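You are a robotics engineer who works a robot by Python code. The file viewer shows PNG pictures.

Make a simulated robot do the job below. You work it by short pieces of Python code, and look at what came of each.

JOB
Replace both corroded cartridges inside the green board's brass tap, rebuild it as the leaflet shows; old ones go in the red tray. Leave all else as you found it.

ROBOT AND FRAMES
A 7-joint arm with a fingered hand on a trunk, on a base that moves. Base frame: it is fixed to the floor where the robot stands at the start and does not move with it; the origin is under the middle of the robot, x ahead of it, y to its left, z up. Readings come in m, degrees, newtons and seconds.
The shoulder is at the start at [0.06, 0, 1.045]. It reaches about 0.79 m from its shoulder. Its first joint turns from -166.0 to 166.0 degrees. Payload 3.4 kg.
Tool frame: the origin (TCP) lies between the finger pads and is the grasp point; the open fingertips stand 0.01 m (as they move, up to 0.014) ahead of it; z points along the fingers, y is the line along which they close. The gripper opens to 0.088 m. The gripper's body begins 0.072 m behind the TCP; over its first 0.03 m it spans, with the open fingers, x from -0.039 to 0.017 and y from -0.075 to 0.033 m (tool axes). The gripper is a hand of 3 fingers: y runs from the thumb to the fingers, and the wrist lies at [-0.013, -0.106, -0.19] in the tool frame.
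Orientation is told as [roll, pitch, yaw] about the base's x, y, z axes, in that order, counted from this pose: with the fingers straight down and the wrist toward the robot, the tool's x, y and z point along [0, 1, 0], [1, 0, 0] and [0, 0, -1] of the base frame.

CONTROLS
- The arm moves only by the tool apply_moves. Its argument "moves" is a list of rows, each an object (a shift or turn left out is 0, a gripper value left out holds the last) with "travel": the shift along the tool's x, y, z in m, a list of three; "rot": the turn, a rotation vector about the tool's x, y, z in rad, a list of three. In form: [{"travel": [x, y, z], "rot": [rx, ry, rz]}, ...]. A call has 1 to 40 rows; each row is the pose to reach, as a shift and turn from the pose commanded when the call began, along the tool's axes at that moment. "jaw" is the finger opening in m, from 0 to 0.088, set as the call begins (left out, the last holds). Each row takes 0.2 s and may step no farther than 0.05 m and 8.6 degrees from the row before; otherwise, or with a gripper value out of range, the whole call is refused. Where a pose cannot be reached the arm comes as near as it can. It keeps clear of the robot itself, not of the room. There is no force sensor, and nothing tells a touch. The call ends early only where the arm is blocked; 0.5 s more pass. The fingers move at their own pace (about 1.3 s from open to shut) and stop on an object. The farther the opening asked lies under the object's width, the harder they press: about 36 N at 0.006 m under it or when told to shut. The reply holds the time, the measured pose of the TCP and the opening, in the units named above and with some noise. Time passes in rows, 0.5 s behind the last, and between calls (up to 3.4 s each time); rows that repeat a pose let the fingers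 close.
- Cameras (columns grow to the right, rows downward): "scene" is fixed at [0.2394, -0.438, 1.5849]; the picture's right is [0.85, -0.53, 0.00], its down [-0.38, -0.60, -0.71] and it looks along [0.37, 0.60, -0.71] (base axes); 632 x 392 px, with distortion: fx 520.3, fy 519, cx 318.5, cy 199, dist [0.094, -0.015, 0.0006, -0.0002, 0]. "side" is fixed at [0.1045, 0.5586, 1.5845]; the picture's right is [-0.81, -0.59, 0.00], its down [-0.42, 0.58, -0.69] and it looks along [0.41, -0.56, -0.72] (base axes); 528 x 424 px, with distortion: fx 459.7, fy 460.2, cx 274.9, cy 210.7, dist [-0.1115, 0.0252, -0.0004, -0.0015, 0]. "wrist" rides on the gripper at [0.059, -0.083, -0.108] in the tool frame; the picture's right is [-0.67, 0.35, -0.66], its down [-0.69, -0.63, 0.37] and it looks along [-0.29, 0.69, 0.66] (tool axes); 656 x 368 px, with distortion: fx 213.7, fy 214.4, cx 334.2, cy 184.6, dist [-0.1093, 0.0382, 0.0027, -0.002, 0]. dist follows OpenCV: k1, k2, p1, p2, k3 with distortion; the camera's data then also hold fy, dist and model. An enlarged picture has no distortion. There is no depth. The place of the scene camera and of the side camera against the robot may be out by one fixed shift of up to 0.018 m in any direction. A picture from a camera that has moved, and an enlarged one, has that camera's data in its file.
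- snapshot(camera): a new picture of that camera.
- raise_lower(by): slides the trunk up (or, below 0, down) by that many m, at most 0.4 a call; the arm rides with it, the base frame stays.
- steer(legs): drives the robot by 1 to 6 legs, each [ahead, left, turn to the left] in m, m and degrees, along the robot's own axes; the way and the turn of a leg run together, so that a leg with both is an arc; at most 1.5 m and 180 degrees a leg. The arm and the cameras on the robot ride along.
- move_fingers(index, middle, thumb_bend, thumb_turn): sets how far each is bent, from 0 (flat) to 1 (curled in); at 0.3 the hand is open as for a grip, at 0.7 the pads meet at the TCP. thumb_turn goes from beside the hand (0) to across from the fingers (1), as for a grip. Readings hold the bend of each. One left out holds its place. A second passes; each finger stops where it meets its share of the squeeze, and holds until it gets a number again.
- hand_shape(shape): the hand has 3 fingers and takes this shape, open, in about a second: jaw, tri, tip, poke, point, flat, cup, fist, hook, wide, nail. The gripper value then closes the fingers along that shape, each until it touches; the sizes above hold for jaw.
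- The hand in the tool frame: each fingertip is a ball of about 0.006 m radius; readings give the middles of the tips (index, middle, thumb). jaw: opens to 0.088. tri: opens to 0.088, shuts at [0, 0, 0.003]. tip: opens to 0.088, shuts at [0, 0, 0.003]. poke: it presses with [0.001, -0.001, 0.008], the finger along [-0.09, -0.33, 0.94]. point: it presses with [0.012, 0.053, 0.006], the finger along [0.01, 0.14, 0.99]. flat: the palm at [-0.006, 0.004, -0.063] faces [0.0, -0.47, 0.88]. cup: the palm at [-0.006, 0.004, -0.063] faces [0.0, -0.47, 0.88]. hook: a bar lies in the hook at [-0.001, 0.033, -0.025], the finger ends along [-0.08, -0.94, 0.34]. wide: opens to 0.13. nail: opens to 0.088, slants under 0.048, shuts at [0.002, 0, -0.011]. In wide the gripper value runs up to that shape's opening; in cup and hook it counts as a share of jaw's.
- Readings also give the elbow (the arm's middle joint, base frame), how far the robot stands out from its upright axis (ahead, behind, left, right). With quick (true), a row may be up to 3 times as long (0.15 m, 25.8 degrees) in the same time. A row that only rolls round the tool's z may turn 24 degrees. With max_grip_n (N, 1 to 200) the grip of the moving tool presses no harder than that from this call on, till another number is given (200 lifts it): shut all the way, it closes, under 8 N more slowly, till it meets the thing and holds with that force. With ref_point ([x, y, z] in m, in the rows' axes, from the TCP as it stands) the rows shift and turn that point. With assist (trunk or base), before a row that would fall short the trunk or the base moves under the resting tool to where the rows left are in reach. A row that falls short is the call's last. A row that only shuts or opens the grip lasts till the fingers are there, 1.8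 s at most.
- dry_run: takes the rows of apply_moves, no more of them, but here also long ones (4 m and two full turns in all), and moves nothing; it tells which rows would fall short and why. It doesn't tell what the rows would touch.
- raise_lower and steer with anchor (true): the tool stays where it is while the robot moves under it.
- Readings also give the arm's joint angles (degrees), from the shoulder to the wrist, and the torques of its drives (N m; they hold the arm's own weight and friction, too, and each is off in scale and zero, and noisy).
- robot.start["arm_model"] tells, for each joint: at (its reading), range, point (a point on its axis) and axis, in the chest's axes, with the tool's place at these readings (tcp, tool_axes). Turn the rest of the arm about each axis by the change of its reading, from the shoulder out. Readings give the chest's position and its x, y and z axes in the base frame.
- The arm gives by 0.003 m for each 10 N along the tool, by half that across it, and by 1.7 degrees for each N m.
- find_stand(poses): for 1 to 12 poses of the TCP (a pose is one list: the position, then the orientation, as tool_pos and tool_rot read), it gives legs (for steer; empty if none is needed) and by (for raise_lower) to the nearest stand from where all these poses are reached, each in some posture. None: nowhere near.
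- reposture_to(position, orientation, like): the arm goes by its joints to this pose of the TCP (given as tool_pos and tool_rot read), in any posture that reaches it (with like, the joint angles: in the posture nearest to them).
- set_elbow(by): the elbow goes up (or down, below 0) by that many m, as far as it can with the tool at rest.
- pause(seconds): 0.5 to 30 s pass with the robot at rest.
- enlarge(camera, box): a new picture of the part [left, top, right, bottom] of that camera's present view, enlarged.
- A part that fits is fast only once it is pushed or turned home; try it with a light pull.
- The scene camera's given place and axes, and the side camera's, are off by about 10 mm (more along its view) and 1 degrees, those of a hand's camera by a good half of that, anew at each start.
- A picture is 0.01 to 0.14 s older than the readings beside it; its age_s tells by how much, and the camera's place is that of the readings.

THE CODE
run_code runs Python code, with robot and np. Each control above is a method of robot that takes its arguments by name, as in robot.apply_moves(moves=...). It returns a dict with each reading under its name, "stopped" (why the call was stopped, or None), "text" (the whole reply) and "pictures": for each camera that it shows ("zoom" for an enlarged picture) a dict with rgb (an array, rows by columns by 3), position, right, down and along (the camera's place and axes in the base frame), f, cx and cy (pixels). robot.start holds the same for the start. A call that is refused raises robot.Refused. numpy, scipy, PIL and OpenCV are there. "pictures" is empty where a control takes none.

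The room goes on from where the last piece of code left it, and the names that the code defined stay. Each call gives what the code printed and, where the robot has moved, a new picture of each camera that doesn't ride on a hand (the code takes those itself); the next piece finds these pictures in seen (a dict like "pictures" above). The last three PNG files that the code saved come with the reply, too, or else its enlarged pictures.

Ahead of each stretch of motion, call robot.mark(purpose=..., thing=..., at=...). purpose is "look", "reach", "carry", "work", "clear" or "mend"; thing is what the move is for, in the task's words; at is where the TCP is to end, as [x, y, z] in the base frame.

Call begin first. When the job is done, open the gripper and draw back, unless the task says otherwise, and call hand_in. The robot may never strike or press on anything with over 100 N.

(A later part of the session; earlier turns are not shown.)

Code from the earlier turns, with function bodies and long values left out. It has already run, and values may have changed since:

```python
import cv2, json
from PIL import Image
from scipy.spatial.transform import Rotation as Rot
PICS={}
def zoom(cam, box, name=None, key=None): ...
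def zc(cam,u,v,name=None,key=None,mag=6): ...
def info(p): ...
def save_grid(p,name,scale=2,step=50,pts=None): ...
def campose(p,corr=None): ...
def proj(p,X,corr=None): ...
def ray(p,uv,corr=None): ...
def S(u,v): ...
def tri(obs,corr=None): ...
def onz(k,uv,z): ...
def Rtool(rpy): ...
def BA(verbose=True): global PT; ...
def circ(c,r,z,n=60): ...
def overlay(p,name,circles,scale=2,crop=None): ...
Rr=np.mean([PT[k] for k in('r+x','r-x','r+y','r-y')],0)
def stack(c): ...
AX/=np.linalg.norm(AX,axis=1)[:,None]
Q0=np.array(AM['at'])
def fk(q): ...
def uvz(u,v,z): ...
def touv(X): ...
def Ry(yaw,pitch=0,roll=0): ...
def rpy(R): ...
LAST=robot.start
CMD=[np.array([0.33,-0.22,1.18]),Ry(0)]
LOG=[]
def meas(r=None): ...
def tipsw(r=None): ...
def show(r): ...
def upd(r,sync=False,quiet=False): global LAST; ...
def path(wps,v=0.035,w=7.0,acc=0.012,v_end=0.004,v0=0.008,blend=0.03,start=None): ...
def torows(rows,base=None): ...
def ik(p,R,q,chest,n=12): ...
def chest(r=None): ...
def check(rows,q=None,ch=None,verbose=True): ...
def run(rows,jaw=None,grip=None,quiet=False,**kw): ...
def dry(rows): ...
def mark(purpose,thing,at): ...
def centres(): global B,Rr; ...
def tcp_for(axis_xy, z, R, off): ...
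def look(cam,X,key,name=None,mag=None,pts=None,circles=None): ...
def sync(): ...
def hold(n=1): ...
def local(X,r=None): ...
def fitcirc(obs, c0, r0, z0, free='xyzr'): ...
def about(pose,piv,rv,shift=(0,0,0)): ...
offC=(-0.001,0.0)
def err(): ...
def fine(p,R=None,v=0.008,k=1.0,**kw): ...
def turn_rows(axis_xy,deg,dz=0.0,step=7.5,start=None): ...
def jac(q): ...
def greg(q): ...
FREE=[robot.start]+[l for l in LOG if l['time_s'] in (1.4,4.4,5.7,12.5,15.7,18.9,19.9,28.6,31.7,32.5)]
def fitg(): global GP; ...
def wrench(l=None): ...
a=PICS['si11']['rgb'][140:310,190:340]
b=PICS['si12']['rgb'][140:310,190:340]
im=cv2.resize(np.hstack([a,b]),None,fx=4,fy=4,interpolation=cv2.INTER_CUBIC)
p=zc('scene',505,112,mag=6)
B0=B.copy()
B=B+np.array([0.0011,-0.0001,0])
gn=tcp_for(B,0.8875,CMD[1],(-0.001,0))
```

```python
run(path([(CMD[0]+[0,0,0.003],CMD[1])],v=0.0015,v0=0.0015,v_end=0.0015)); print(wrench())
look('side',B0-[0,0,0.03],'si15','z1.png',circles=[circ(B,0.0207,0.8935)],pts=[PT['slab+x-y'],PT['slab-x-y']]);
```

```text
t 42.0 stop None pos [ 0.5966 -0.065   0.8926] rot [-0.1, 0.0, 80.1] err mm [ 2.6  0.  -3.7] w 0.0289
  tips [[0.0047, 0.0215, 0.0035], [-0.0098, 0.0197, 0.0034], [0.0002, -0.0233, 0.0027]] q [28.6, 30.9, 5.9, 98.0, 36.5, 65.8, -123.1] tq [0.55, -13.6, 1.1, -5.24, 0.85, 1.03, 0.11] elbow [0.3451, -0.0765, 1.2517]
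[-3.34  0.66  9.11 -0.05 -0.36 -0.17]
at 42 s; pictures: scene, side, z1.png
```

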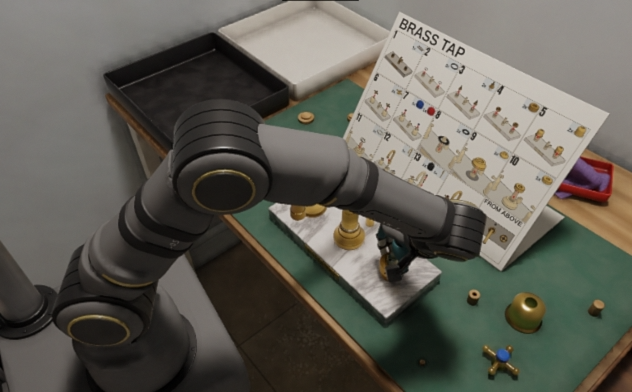

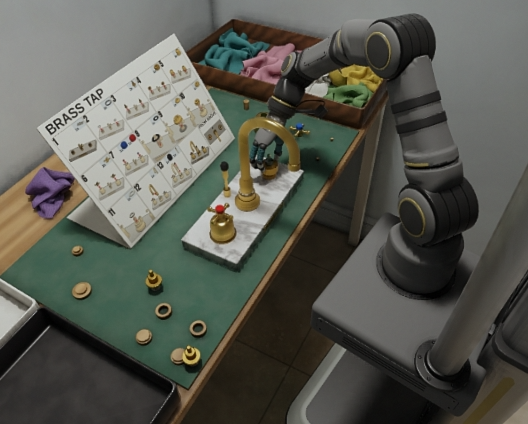

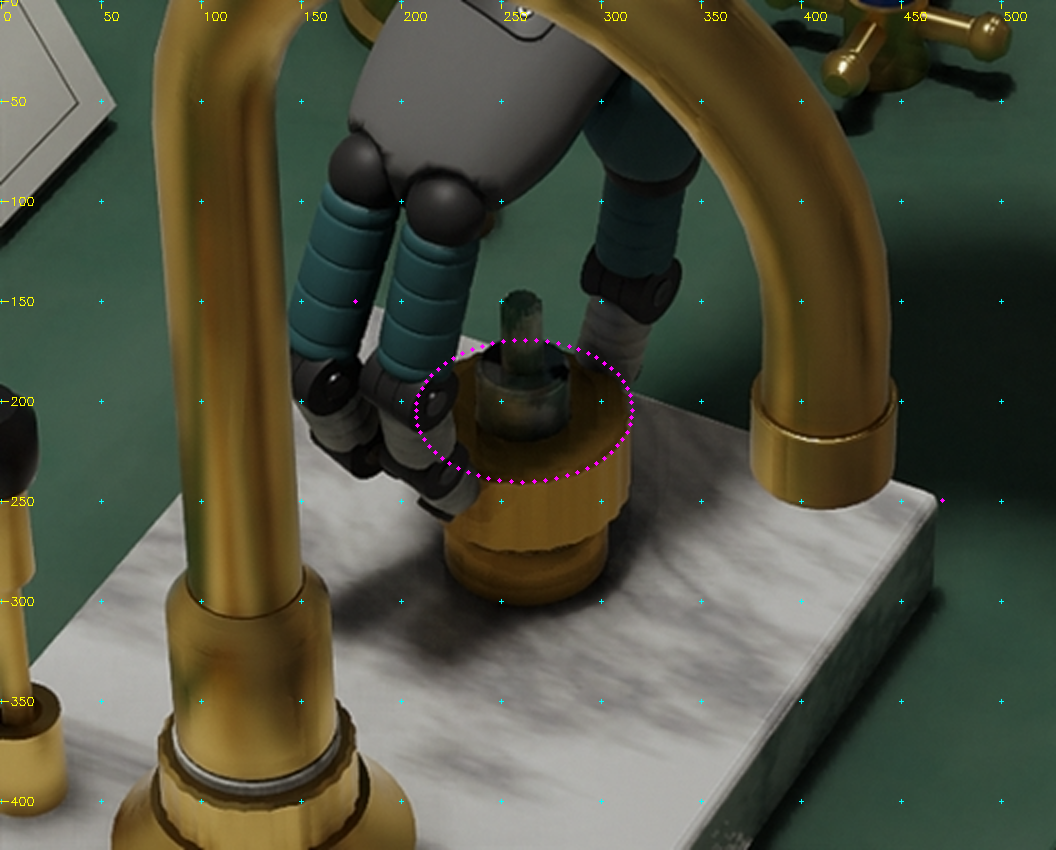

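```python
def unwrap(key,c,r,z0,z1,a0,a1,sc=8):
    p=PICS[key]; A=np.radians(np.arange(a0,a1,1/sc)); Zs=np.arange(z1,z0,-0.0001)
    aa,zz=np.meshgrid(A,Zs); X=np.c_[c[0]+r*np.cos(aa).ravel(),c[1]+r*np.sin(aa).ravel(),zz.ravel()]
    uv=proj(p,X).reshape(aa.shape+(2,)).astype(np.float32)
    im=cv2.remap(p['rgb'],uv[...,0],uv[...,1],cv2.INTER_CUBIC).astype(float)
    lo,hi=np.percentile(im[...,0],[2,98]); g=np.clip((im[...,0]-lo)/(hi-lo),0,1)*255
    return np.dstack([g]*3).astype(np.uint8)
ims=[unwrap('si9',B0,0.0203,0.872,0.897,70,200),unwrap('si11',B0,0.0203,0.872,0.897,70,200),unwrap('si13',B,0.0203,0.872,0.897,70,200),unwrap('si15',B,0.0203,0.872,0.897,70,200)]
Image.fromarray(np.vstack(ims)).save('z1.png')
ims=[unwrap('w10',B0,0.0203,0.870,0.897,110,270,7),unwrap('w13',B,0.0203,0.870,0.897,110,270,7),unwrap('sc9',B0,0.0203,0.870,0.897,110,270,7)]
Image.fromarray(np.vstack(ims)).save('z2.png')
```

```text
at 42 s; pictures: z1.png, z2.png
```

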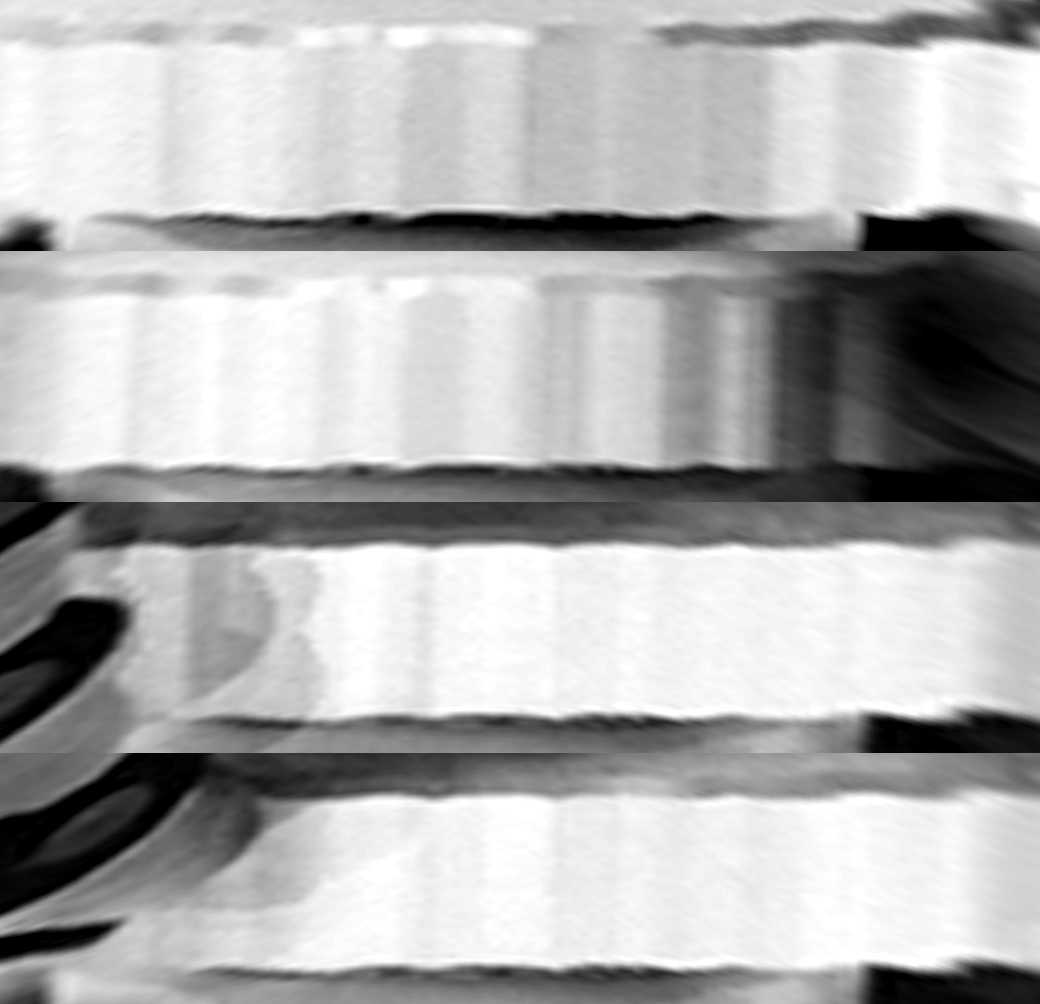

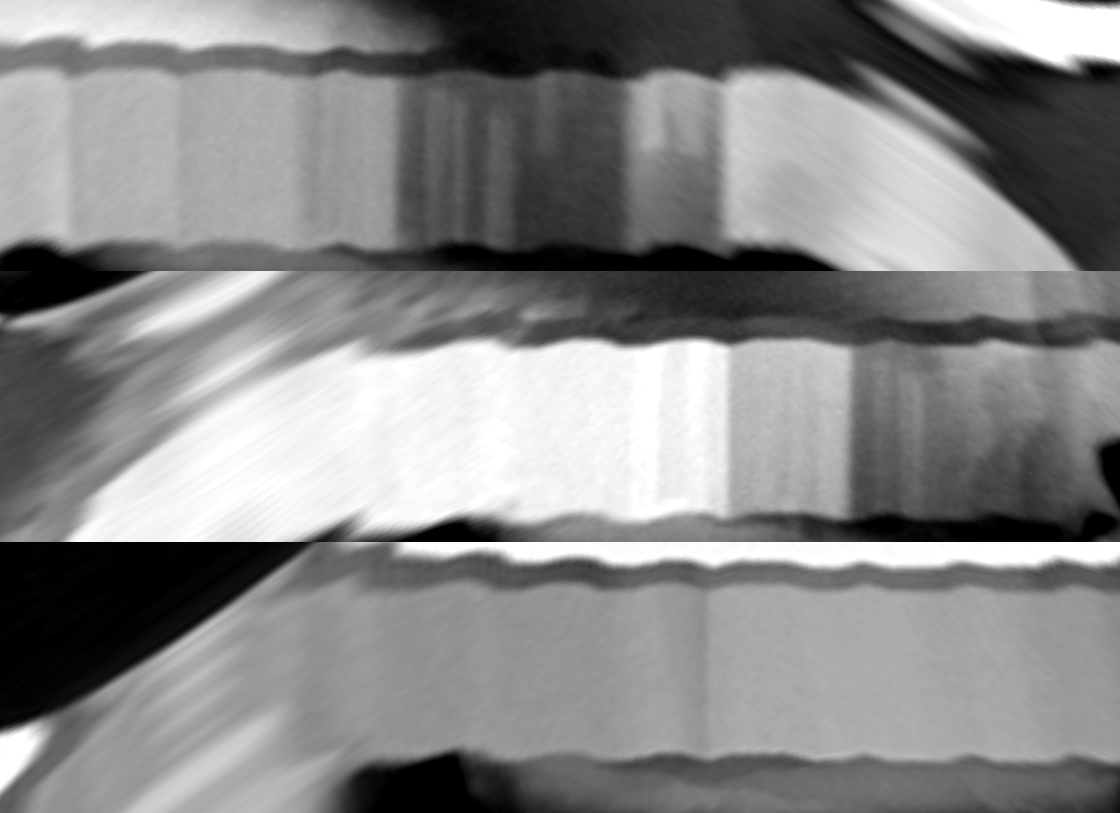

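```python
def prof(key,x0,x1,y0,y1,ch=0):
    im=PICS[key]['rgb'].astype(float); im=cv2.resize(im,None,fx=4,fy=4,interpolation=cv2.INTER_CUBIC)
    return im[y0*2:y1*2,x0*2:x1*2,ch].mean(1)
def edge(key,x0,x1,y0,y1,ch=0,sign=-1):
    p=prof(key,x0,x1,y0,y1,ch); d=np.convolve(np.gradient(p),np.hanning(7),'same')*sign; d[:4]=0; d[-4:]=0
    i=d.argmax(); w=np.clip(d[i-4:i+5]-d[i]*0.4,0,None); return round(y0+(np.arange(i-4,i+5)@w/w.sum())/2,2)
for k,dx in (('si9',0),('si11',0),('si13',-4),('si14',-4),('si15',-4)):
    print(k,info(PICS[k]),'nut bottom',edge(k,500+dx,555+dx,540,562),'body bottom',edge(k,515+dx,545+dx,595,615),'hole edge',edge(k,515+dx,540+dx,428,452,sign=1),'top edge',edge(k,500+dx,555+dx,476,495,sign=1))
a=PICS['si11']['rgb'][140:310,190:340]; b=PICS['si13']['rgb'][139:309,188:338]
im=cv2.resize(np.hstack([a,b]),None,fx=4,fy=4,interpolation=cv2.INTER_CUBIC); Image.fromarray(np.clip(im*1.6,0,255).astype(np.uint8)).save('z1.png')
print(LAST['bend'])
```

```text
si9 {'f': 2744.6, 'cx': 296.6, 'cy': 486.8, 'age_s': 0.106, 'cam': 'side'} nut bottom 552.72 body bottom 607.33 hole edge 444.14 top edge 479.15
si11 {'f': 2744.6, 'cx': 296.6, 'cy': 486.8, 'age_s': 0.069, 'cam': 'side'} nut bottom 552.9 body bottom 607.33 hole edge 444.71 top edge 479.14
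si13 {'f': 2744.6, 'cx': 296.6, 'cy': 486.8, 'age_s': 0.111, 'cam': 'side'} nut bottom 550.03 body bottom 604.62 hole edge 441.98 top edge 482.94
si14 {'f': 2744.6, 'cx': 296.6, 'cy': 486.8, 'age_s': 0.058, 'cam': 'side'} nut bottom 550.02 body bottom 604.46 hole edge 442.2 top edge 483.12
si15 {'f': 2744.6, 'cx': 296.6, 'cy': 486.8, 'age_s': 0.062, 'cam': 'side'} nut bottom 550.03 body bottom 604.48 hole edge 441.99 top edge 483.05
[0.56, 0.57, 0.55, 1.0]
at 42 s; pictures: z1.png
```

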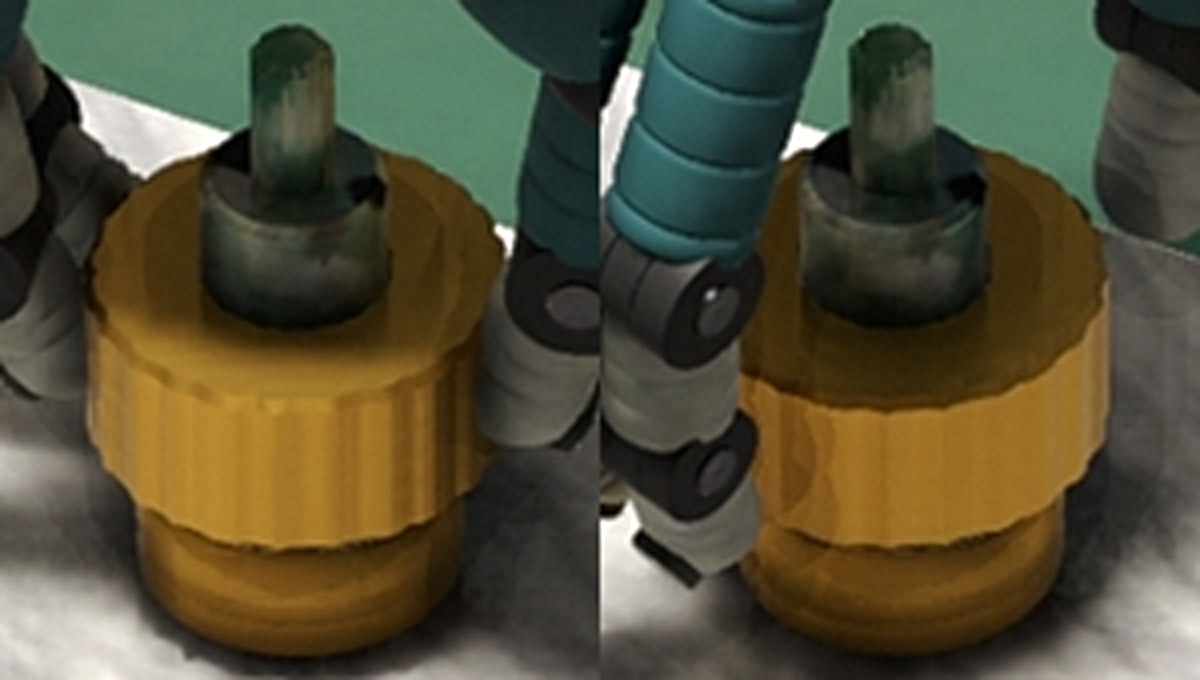

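```python
print([ (l['time_s'],l['bend']) for l in LOG[-8:]])
mark('work','blue side nut: unscrew',CMD[0]-[0,0,0.005])
run(path([(CMD[0]+[0.0015,0,-0.005],CMD[1])],v=0.003,v0=0.003,v_end=0.003),jaw=0.0,grip=200); print(wrench(),LAST['bend'])
look('wrist',B-[0,0,0.03],'w16'); look('side',B0-[0,0,0.03],'si16')
run(turn_rows(B,10,0,step=5)); print(wrench(),LAST['bend'])
look('wrist',B-[0,0,0.03],'w17','z1.png',pts=tipsw()); look('side',B0-[0,0,0.03],'si17','z2.png')
ims=[unwrap(k,B,0.0203,0.872,0.897,100,200,10) for k in ('si15','si16','si17')]
Image.fromarray(np.vstack(ims)).save('z3.png')
```

```text
[(31.7, [0.41, 0.4, 0.4, 0.99]), (32.5, [0.41, 0.4, 0.4, 0.99]), (34.7, [0.55, 0.57, 0.56, 1.0]), (37.1, [0.63, 0.57, 0.6, 0.94]), (38.9, [0.46, 0.46, 0.46, 0.99]), (39.8, [0.54, 0.55, 0.53, 1.0]), (40.8, [0.56, 0.57, 0.55, 1.0]), (42.0, [0.56, 0.57, 0.55, 1.0])]
t 43.0 stop None pos [ 0.5985 -0.0647  0.8917] rot [-0.2, -0.2, 80.0] err mm [3.  0.3 0.4] w 0.023
  tips [[0.0111, 0.0197, 0.0026], [-0.0095, 0.0188, 0.0029], [0.0003, -0.0241, 0.0031]] q [28.6, 31.3, 6.0, 97.8, 36.6, 65.6, -123.1] tq [0.03, -8.28, 0.09, -2.27, -0.42, 0.84, 0.02] elbow [0.3454, -0.0736, 1.25]
[-2.96 -0.15 -2.71  0.19  0.24  0.28] [0.56, 0.58, 0.55, 1.0]
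t 44.1 stop None pos [ 0.5948 -0.064   0.8923] rot [0.0, -0.2, 90.0] err mm [-0.6  1.   1. ] w 0.0229
  tips [[0.0063, 0.0199, 0.0034], [-0.0088, 0.0198, 0.0036], [0.0022, -0.0247, 0.0022]] q [28.2, 34.5, 6.8, 92.7, 32.1, 71.7, -127.3] tq [-0.03, -10.24, 0.52, -5.83, 0.36, -0.93, -0.18] elbow [0.3547, -0.0789, 1.2402]
[ 7.19 -1.55 -2.15  0.01  0.47  0.3 ] [0.57, 0.57, 0.55, 1.0]
at 44 s; pictures: scene, side, z1.png, z2.png, z3.png
```

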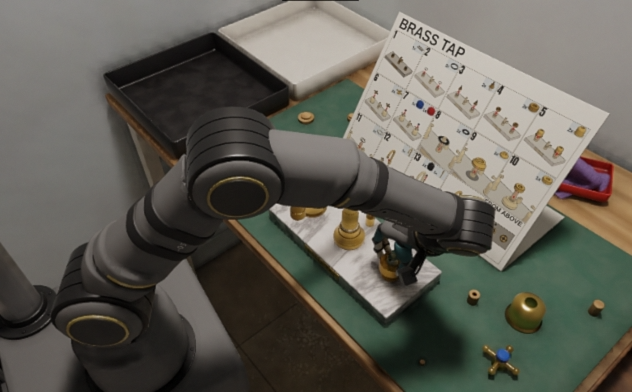

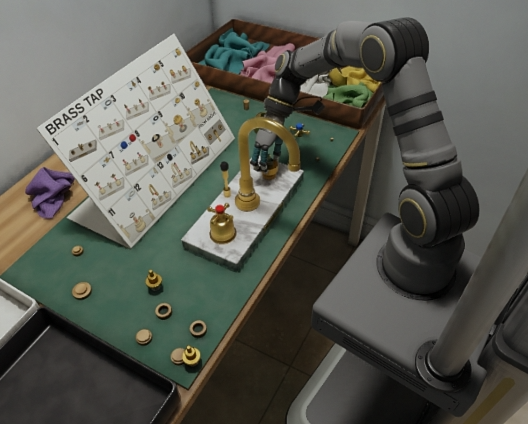

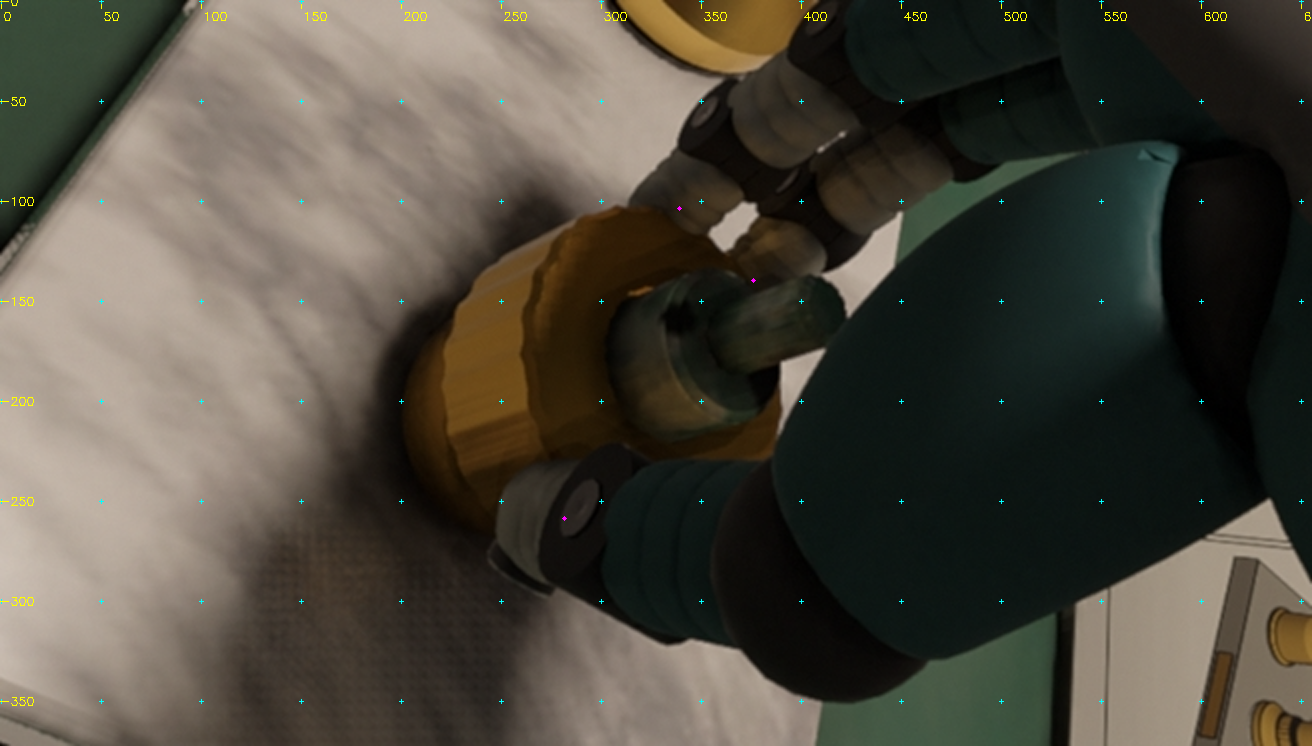

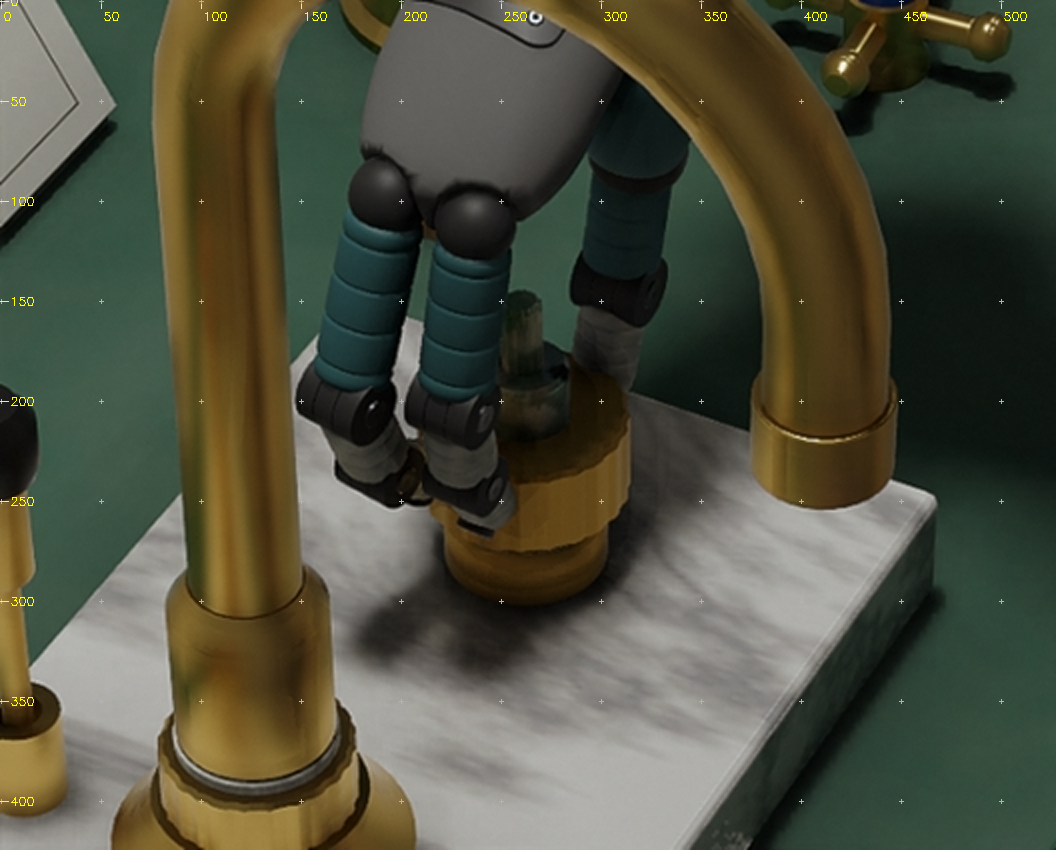

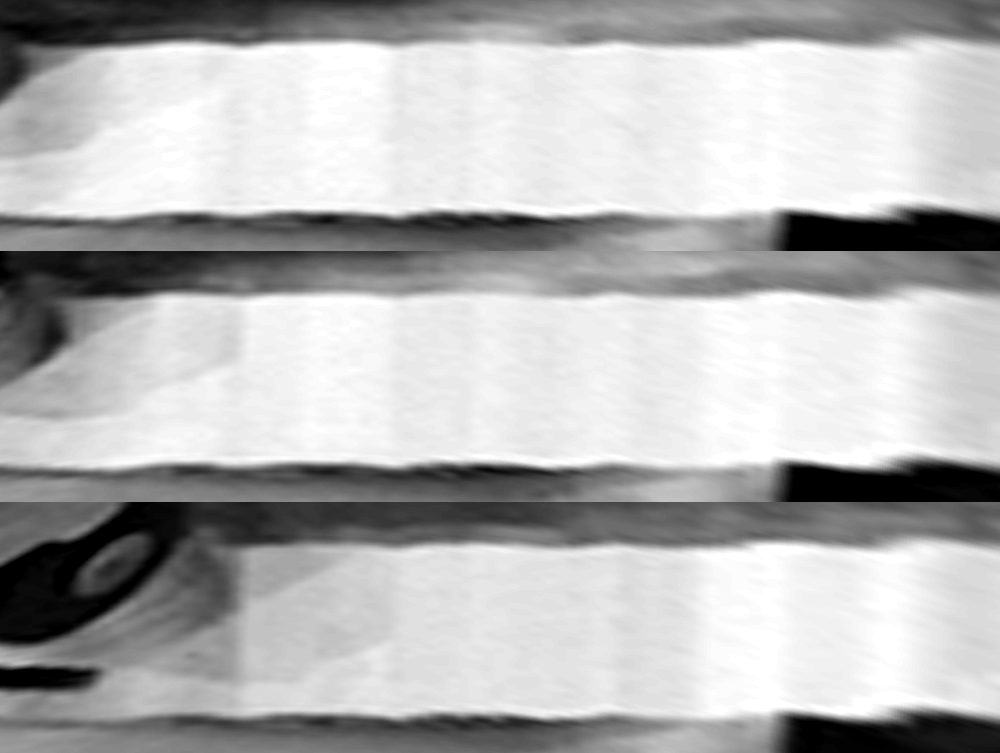

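```python
run(turn_rows(B,5,0,step=5)); print(wrench(),LAST['bend'],local([B[0],B[1],0.889]))
look('wrist',B-[0,0,0.03],'w18','z1.png',pts=tipsw()); look('side',B0-[0,0,0.03],'si18','z2.png')
ims=[unwrap(k,B,0.0203,0.872,0.897,100,200,10) for k in ('si16','si17','si18')]
Image.fromarray(np.vstack(ims)).save('z3.png')
```

```text
t 44.8 stop None pos [ 0.5959 -0.0646  0.8919] rot [-0.1, -0.2, 94.8] err mm [0.5 0.3 0.6] w 0.0229
  tips [[0.0063, 0.0214, 0.0041], [-0.0088, 0.0198, 0.0036], [0.0044, -0.0232, 0.0038]] q [27.8, 36.0, 7.3, 90.2, 30.0, 74.2, -129.5] tq [0.33, -10.79, 0.28, -5.91, 0.21, -0.83, -0.19] elbow [0.3577, -0.0796, 1.236]
[ 6.4  -2.26 -1.24  0.02  0.41  0.3 ] [0.56, 0.57, 0.55, 0.98] [ 0.0009 -0.0005  0.0029]
at 45 s; pictures: scene, side, z1.png, z2.png, z3.png
```

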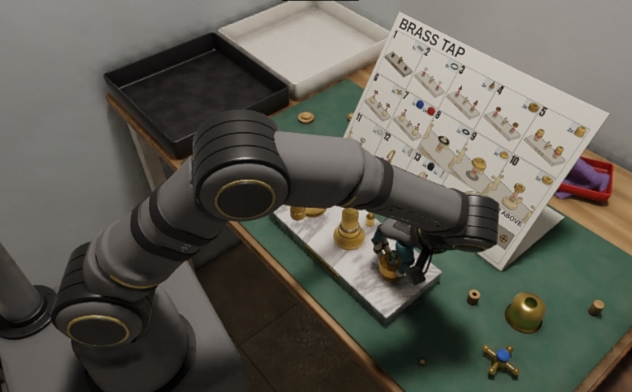

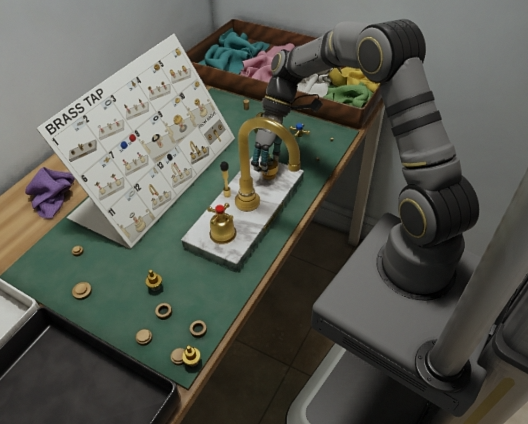

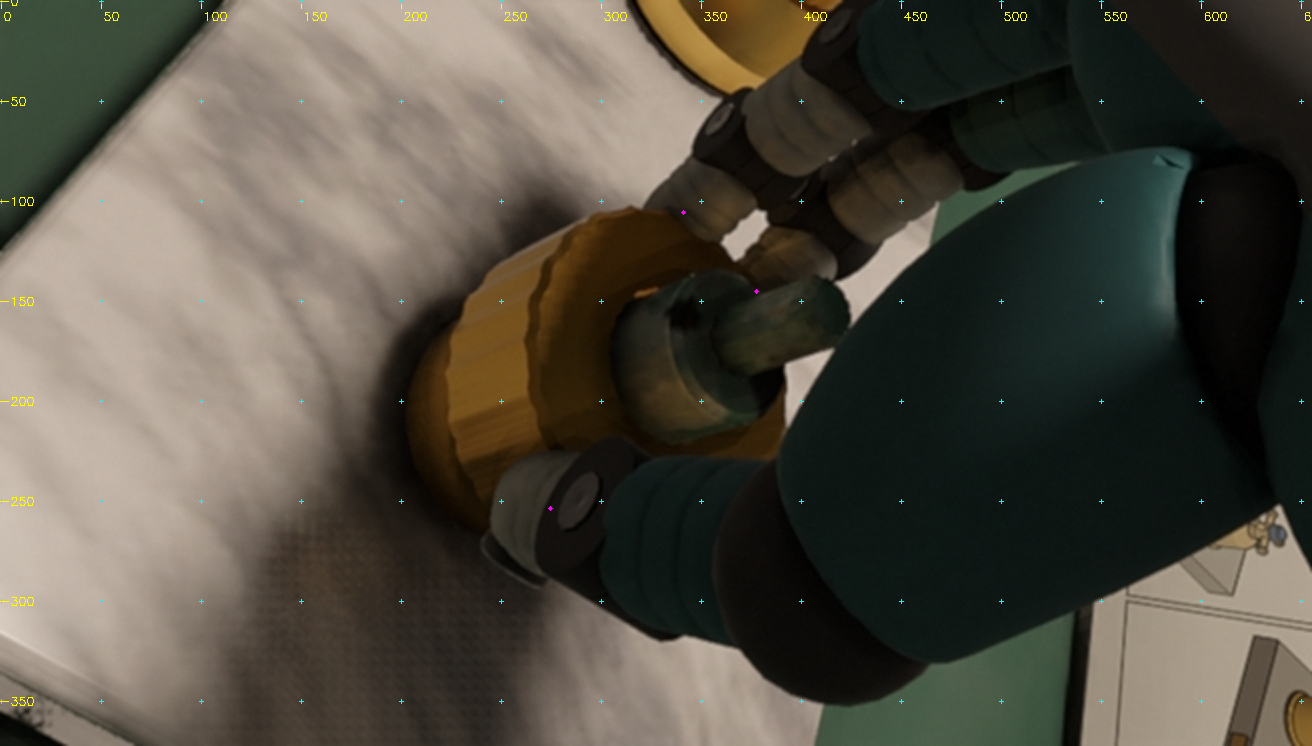

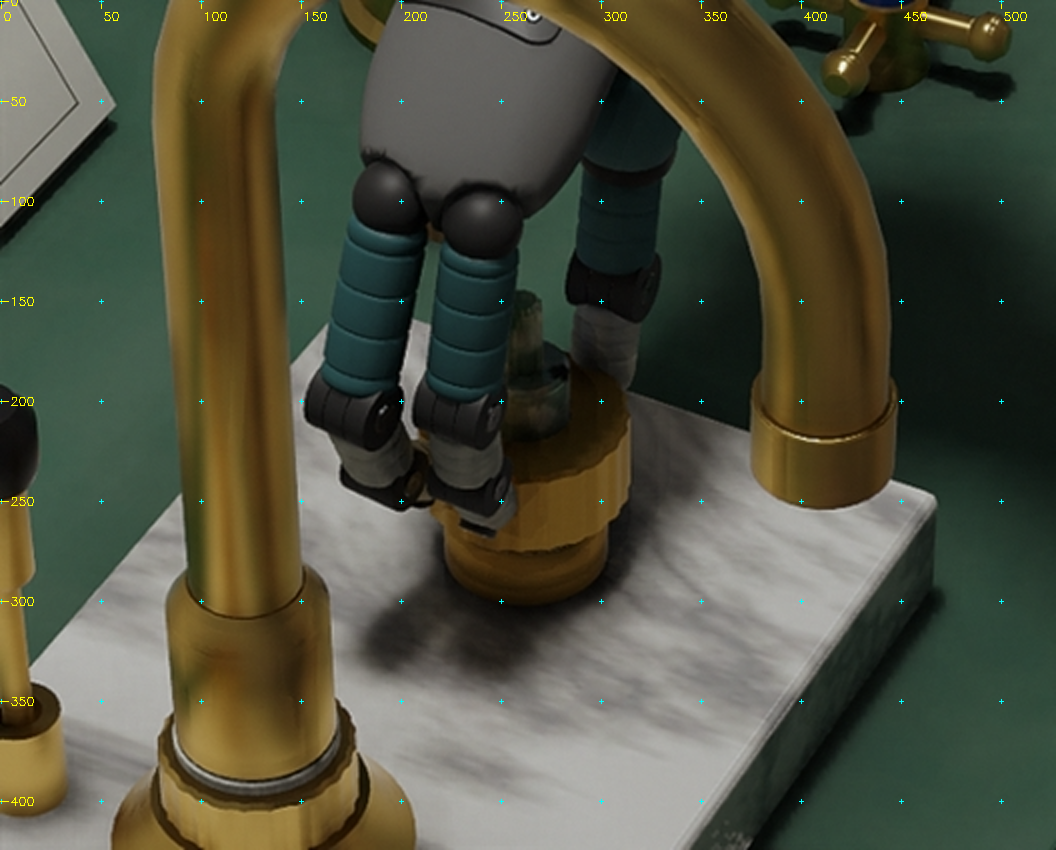

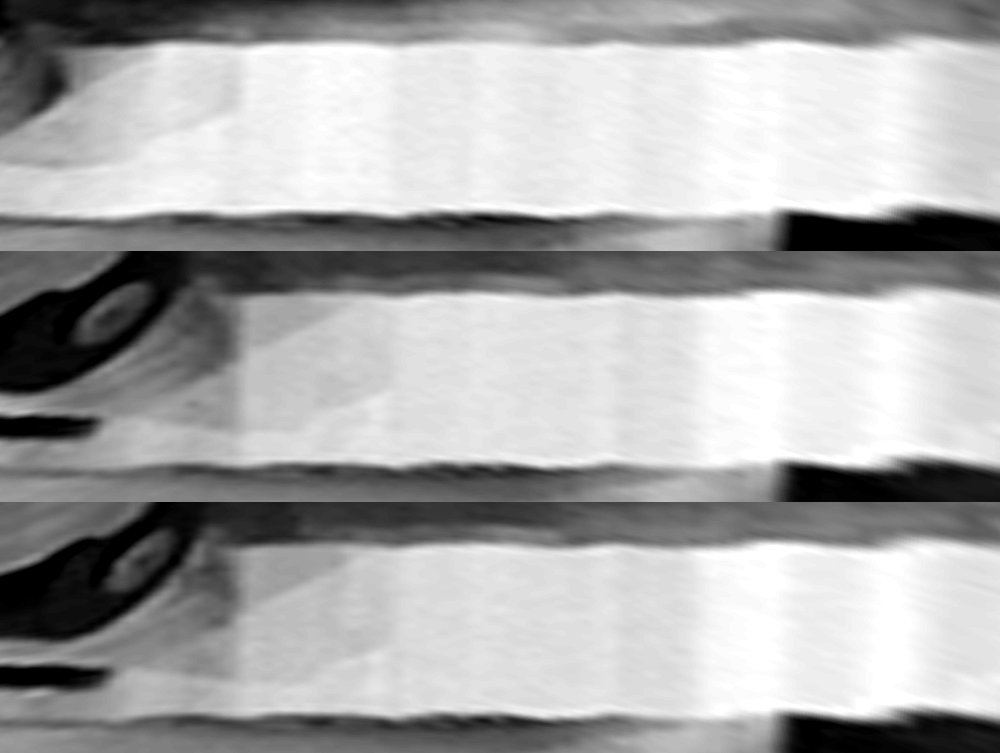

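```python
mark('mend','blue side nut: take it by its lower edge',tcp_for(B,0.876,CMD[1],offC))
run(hold(),jaw=0.052)
fine(tcp_for(B,0.8755,CMD[1],offC),k=0.7)
run(hold(),jaw=0.0,grip=20); print(wrench())
look('side',B0-[0,0,0.03],'si19','z1.png')
mark('work','blue side nut: pull it off',CMD[0]+[0,0,0.006])
run(path([(CMD[0]+[0,0,0.005],CMD[1])],v=0.002,v0=0.002,v_end=0.002)); print(wrench())
look('side',B0-[0,0,0.03],'si20','z2.png'); look('wrist',B-[0,0,0.03],'w20','z3.png',pts=tipsw());
```

```text
t 46.2 stop None pos [ 0.5961 -0.0663  0.8911] rot [-0.3, 0.0, 95.0] err mm [ 0.7 -1.4 -0.2] w 0.0521
  tips [[0.0054, 0.033, 0.003], [-0.0097, 0.0322, 0.0022], [0.0013, -0.0337, 0.0023]] q [27.8, 36.3, 7.2, 90.0, 29.8, 74.2, -129.8] tq [0.22, -11.38, 0.61, -4.2, 0.27, 0.29, 0.04] elbow [0.3626, -0.0813, 1.2351]
t 47.2 stop None pos [ 0.5947 -0.064   0.8758] rot [-0.2, 0.0, 95.0] err mm [1.1 0.3 0.2] w 0.0519
  tips [[0.0054, 0.033, 0.003], [-0.0097, 0.0322, 0.0022], [0.0004, -0.0331, 0.0016]] q [27.9, 37.6, 7.4, 91.0, 29.9, 72.1, -130.9] tq [0.17, -10.72, 0.64, -3.87, 0.26, 0.17, -0.01] elbow [0.3662, -0.0831, 1.2314]
t 48.8 stop None pos [ 0.5933 -0.0663  0.8731] rot [0.0, 0.0, 95.0] err mm [-0.3 -2.  -2.5] w 0.0307
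  tips [[0.0058, 0.021, 0.0029], [-0.0098, 0.0199, 0.0034], [0.0012, -0.0224, 0.0019]] q [27.9, 37.7, 7.3, 91.1, 29.8, 72.0, -130.9] tq [-0.64, -14.55, 2.58, -7.35, 2.17, 0.2, -0.14] elbow [0.3657, -0.0818, 1.2295]
[ 5.97  1.27  8.25  0.59 -0.09 -0.04]
t 50.1 stop None pos [ 0.5935 -0.0661  0.8719] rot [0.1, 0.0, 95.1] err mm [-0.1 -1.8 -8.7] w 0.0258
  tips [[0.0064, 0.0193, 0.003], [-0.0087, 0.0189, 0.0041], [0.0016, -0.0232, 0.0028]] q [27.9, 37.7, 7.3, 91.4, 29.7, 71.8, -131.1] tq [-0.41, -19.75, 2.88, -9.5, 2.28, 1.33, 0.16] elbow [0.3657, -0.0818, 1.2295]
[ 3.61  0.95 22.06 -0.09  0.06 -0.04]
at 50 s; pictures: scene, side, z1.png, z2.png, z3.png
```

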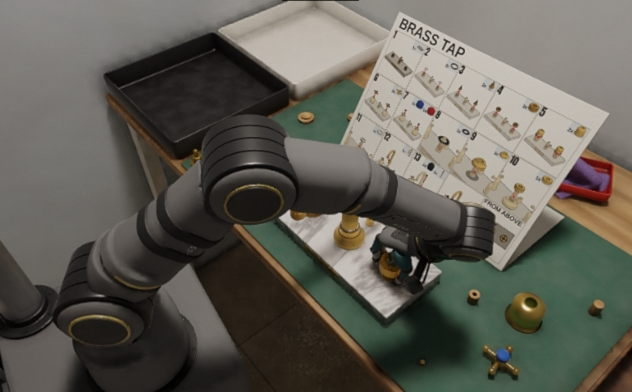

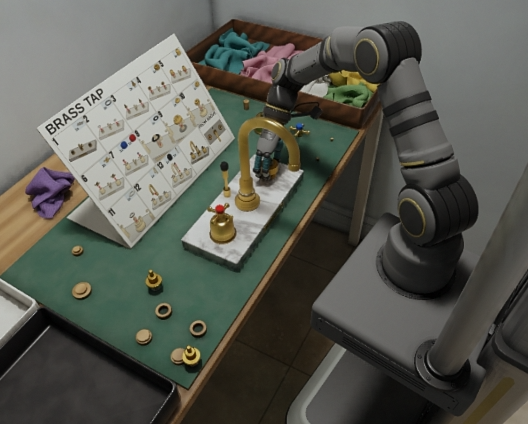

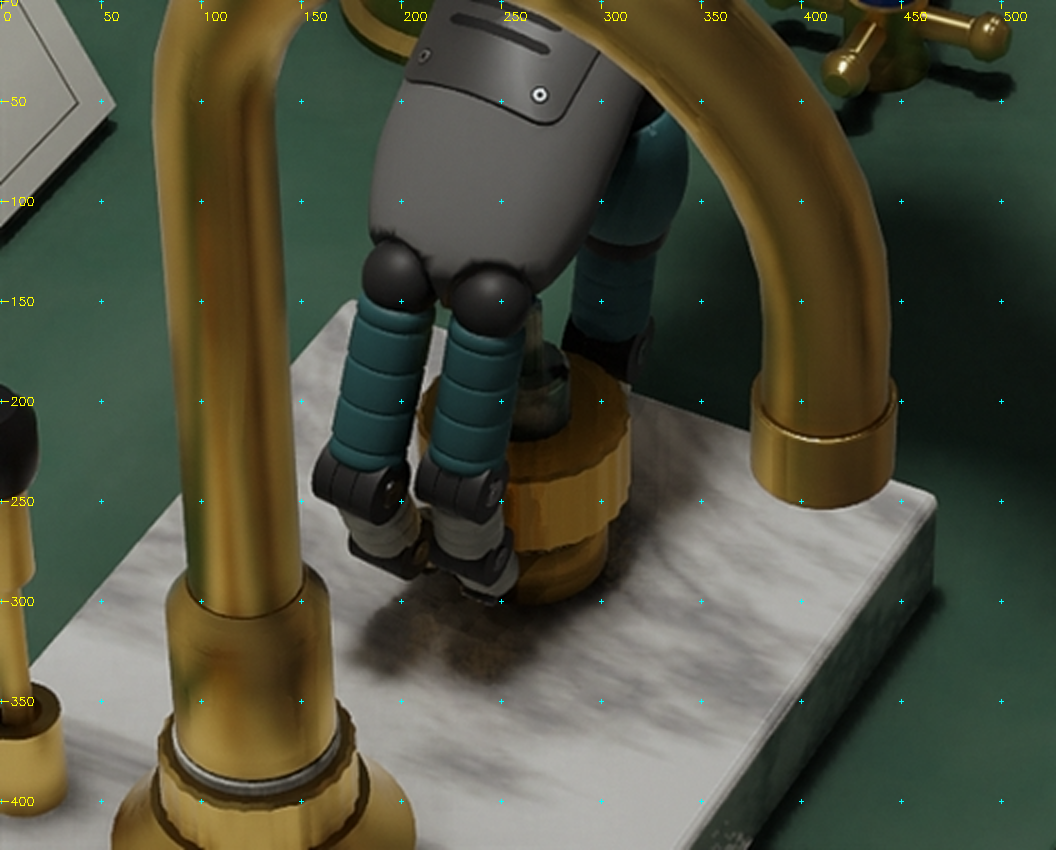

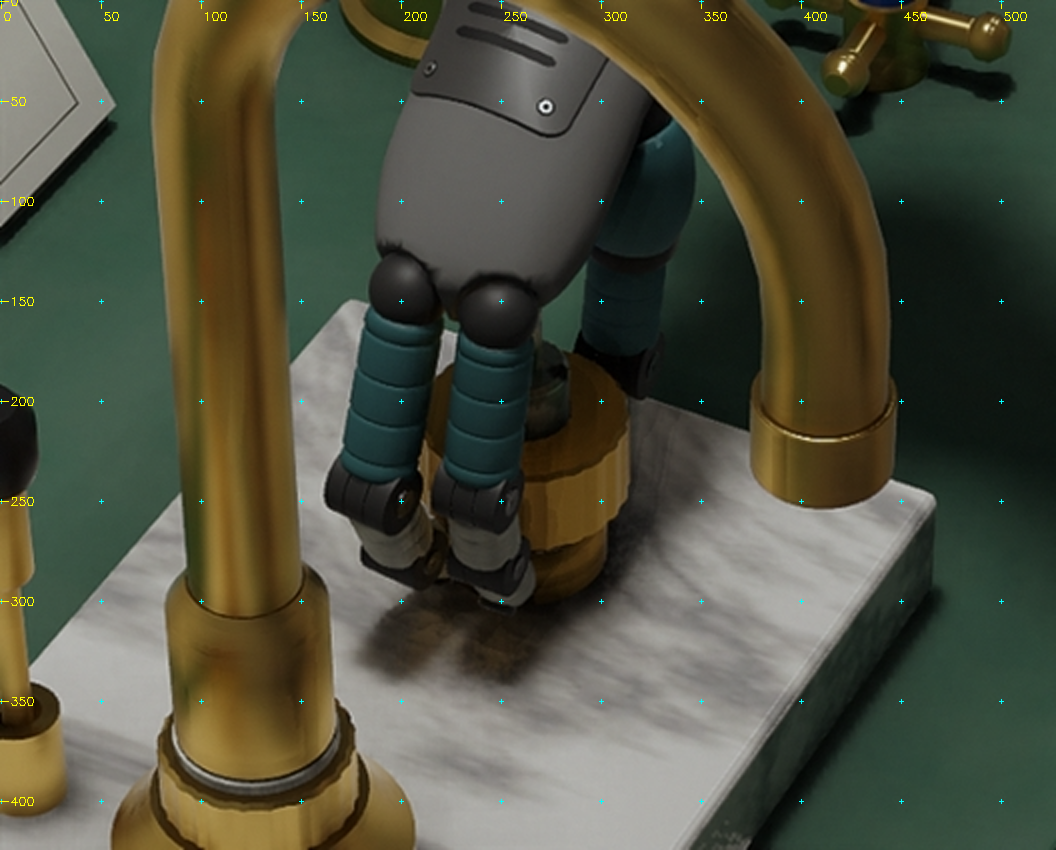

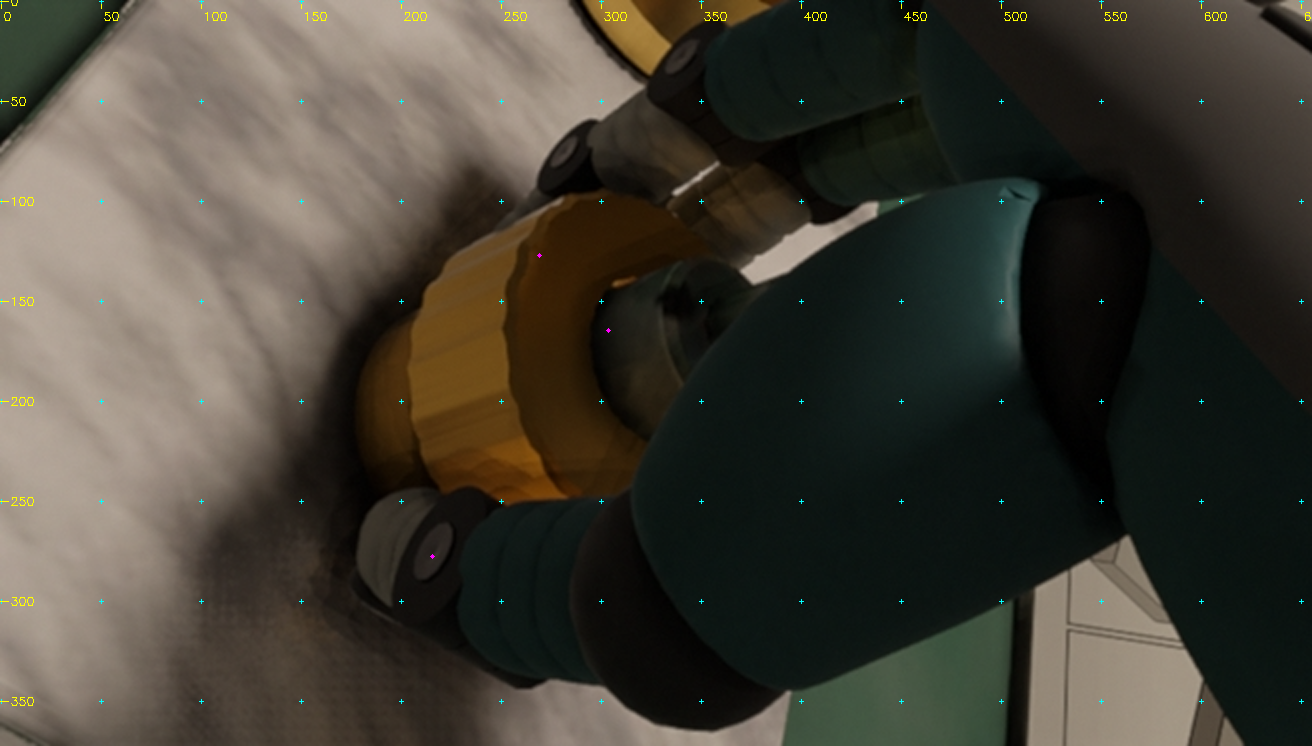

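```python
run(path([(CMD[0]+[-0.001,0,0.003],CMD[1])],v=0.0015,v0=0.0015,v_end=0.0015)); print(wrench())
look('side',B0-[0,0,0.03],'si21','z1.png')
for k in ('si19','si20','si21'): print(k,'slab corner',edge(k,890,900,465,500,sign=1),'nut bottom',edge(k,545,560,540,562),'body bottom',edge(k,560,570,585,612))
print('bell creep',fitcirc([('si9b',[(488,350),(574,350),(531,326),(531,375)])],[0.7364,-0.2295],0.0095,0.887,'xyr'))
for z in (0.884,0.887,0.89): print(z,onz('si9b',S(531,350.5),z))
print('bell parked',fitcirc([('sc10',[(638,268),(788,292),(697,216),(733,341)])],[0.7364,-0.2295],0.0095,0.878,'xyr'))
```

```text
t 51.3 stop None pos [ 0.593  -0.0658  0.8729] rot [0.3, 0.1, 95.2] err mm [  0.4  -1.5 -10.7] w 0.0239
  tips [[0.0057, 0.0202, 0.0038], [-0.0099, 0.019, 0.0038], [0.001, -0.0233, 0.0032]] q [27.9, 37.5, 7.3, 91.6, 29.6, 71.7, -131.0] tq [-1.03, -21.15, 3.61, -10.47, 2.67, 2.14, 0.24] elbow [0.366, -0.0815, 1.2299]
[ 4.6   1.38 27.49  0.06  0.52  0.21]
si19 slab corner 480.8 nut bottom 548.91 body bottom 597.09
si20 slab corner 480.46 nut bottom 548.86 body bottom 595.95
si21 slab corner 477.18 nut bottom 542.64 body bottom 590.32
bell creep ({'x': 0.7334, 'y': -0.2261, 'z': 0.887, 'r': 0.0094}, array([ 0.08,  0.08, -0.08, -0.08]))
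0.884 [ 0.7361 -0.2295  0.884 ]
0.887 [ 0.7334 -0.226   0.887 ]
0.89 [ 0.7307 -0.2226  0.89  ]
bell parked ({'x': 0.7353, 'y': -0.2312, 'z': 0.878, 'r': 0.0095}, array([-0., -0.,  0.,  0.]))
at 51 s; pictures: scene, side, z1.png
```

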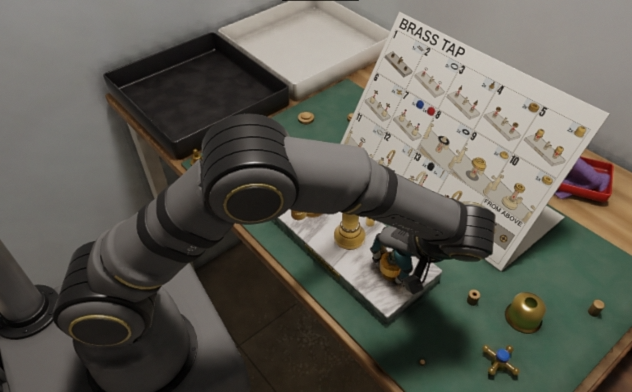

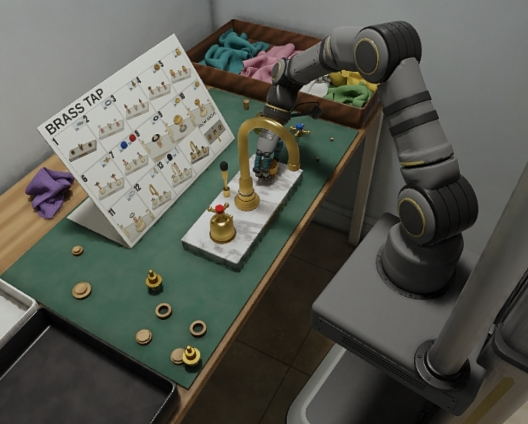

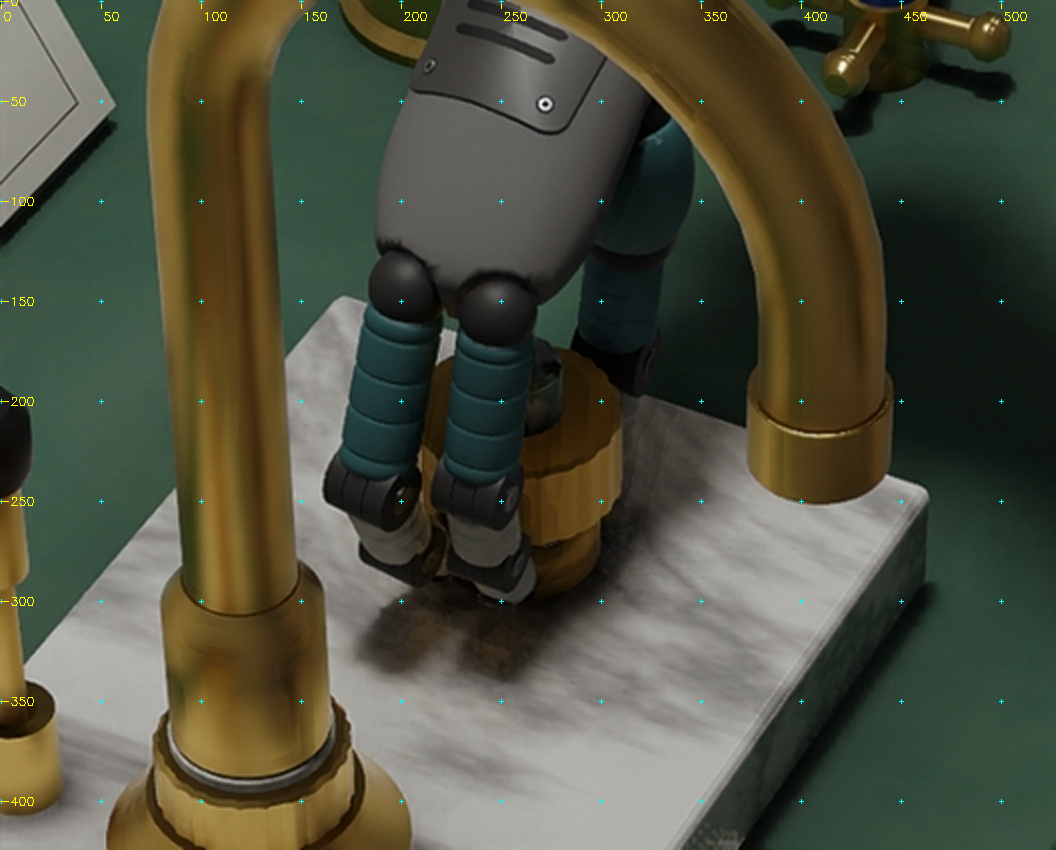

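```python
print([ (l['time_s'],l['bend']) for l in LOG[-5:]])
mark('mend','blue side nut: ease the pull and take it by the knurl',tcp_for(B,0.889,CMD[1],offC))
run(path([(CMD[0]+[0,0,-0.008],CMD[1])],v=0.003,v0=0.002,v_end=0.002),grip=8); print(wrench())
run(hold(),jaw=0.052)
look('side',B0-[0,0,0.03],'si22','z1.png',circles=[circ(B,0.0207,0.8935)],pts=[PT['slab+x-y'],PT['slab-x-y']]);
look('scene',B0-[0,0,0.03],'sc22','z2.png',circles=[circ(B,0.0207,0.8935)],pts=[PT['slab+x-y'],PT['slab-x-y']]);
look('side',Rr-[0,0,0.03],'si22r','z3.png',pts=[PT[k] for k in ('r+x','r-x','r+y','r-y','rcap')]);
```

```text
[(46.2, [0.46, 0.46, 0.47, 0.99]), (47.2, [0.46, 0.46, 0.47, 0.99]), (48.8, [0.57, 0.58, 0.55, 1.0]), (50.1, [0.57, 0.58, 0.55, 0.99]), (51.3, [0.57, 0.58, 0.56, 1.0])]
t 52.6 stop None pos [ 0.5935 -0.0646  0.872 ] rot [0.0, 0.1, 94.9] err mm [ 0.9 -0.3 -3.6] w 0.0253
  tips [[0.0058, 0.0189, 0.0043], [-0.0105, 0.0182, 0.005], [0.0008, -0.0237, 0.0029]] q [28.0, 37.6, 7.4, 91.7, 29.8, 71.5, -131.2] tq [-0.51, -14.74, 2.53, -7.03, 1.6, 0.74, 0.03] elbow [0.3674, -0.0828, 1.2346]
[ 4.32  1.14 10.25  0.23  0.29  0.14]
t 53.6 stop None pos [ 0.5937 -0.0644  0.8748] rot [-0.1, 0.0, 94.9] err mm [ 1.1 -0.1 -0.8] w 0.0529
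  tips [[0.0046, 0.0326, 0.0038], [-0.0103, 0.0325, 0.0039], [0.0007, -0.0333, 0.0031]] q [28.0, 37.3, 7.5, 91.5, 29.9, 71.8, -131.0] tq [0.14, -10.73, 0.59, -4.06, 0.24, 0.3, 0.05] elbow [0.3628, -0.0796, 1.2326]
at 54 s; pictures: scene, side, z1.png, z2.png, z3.png
```

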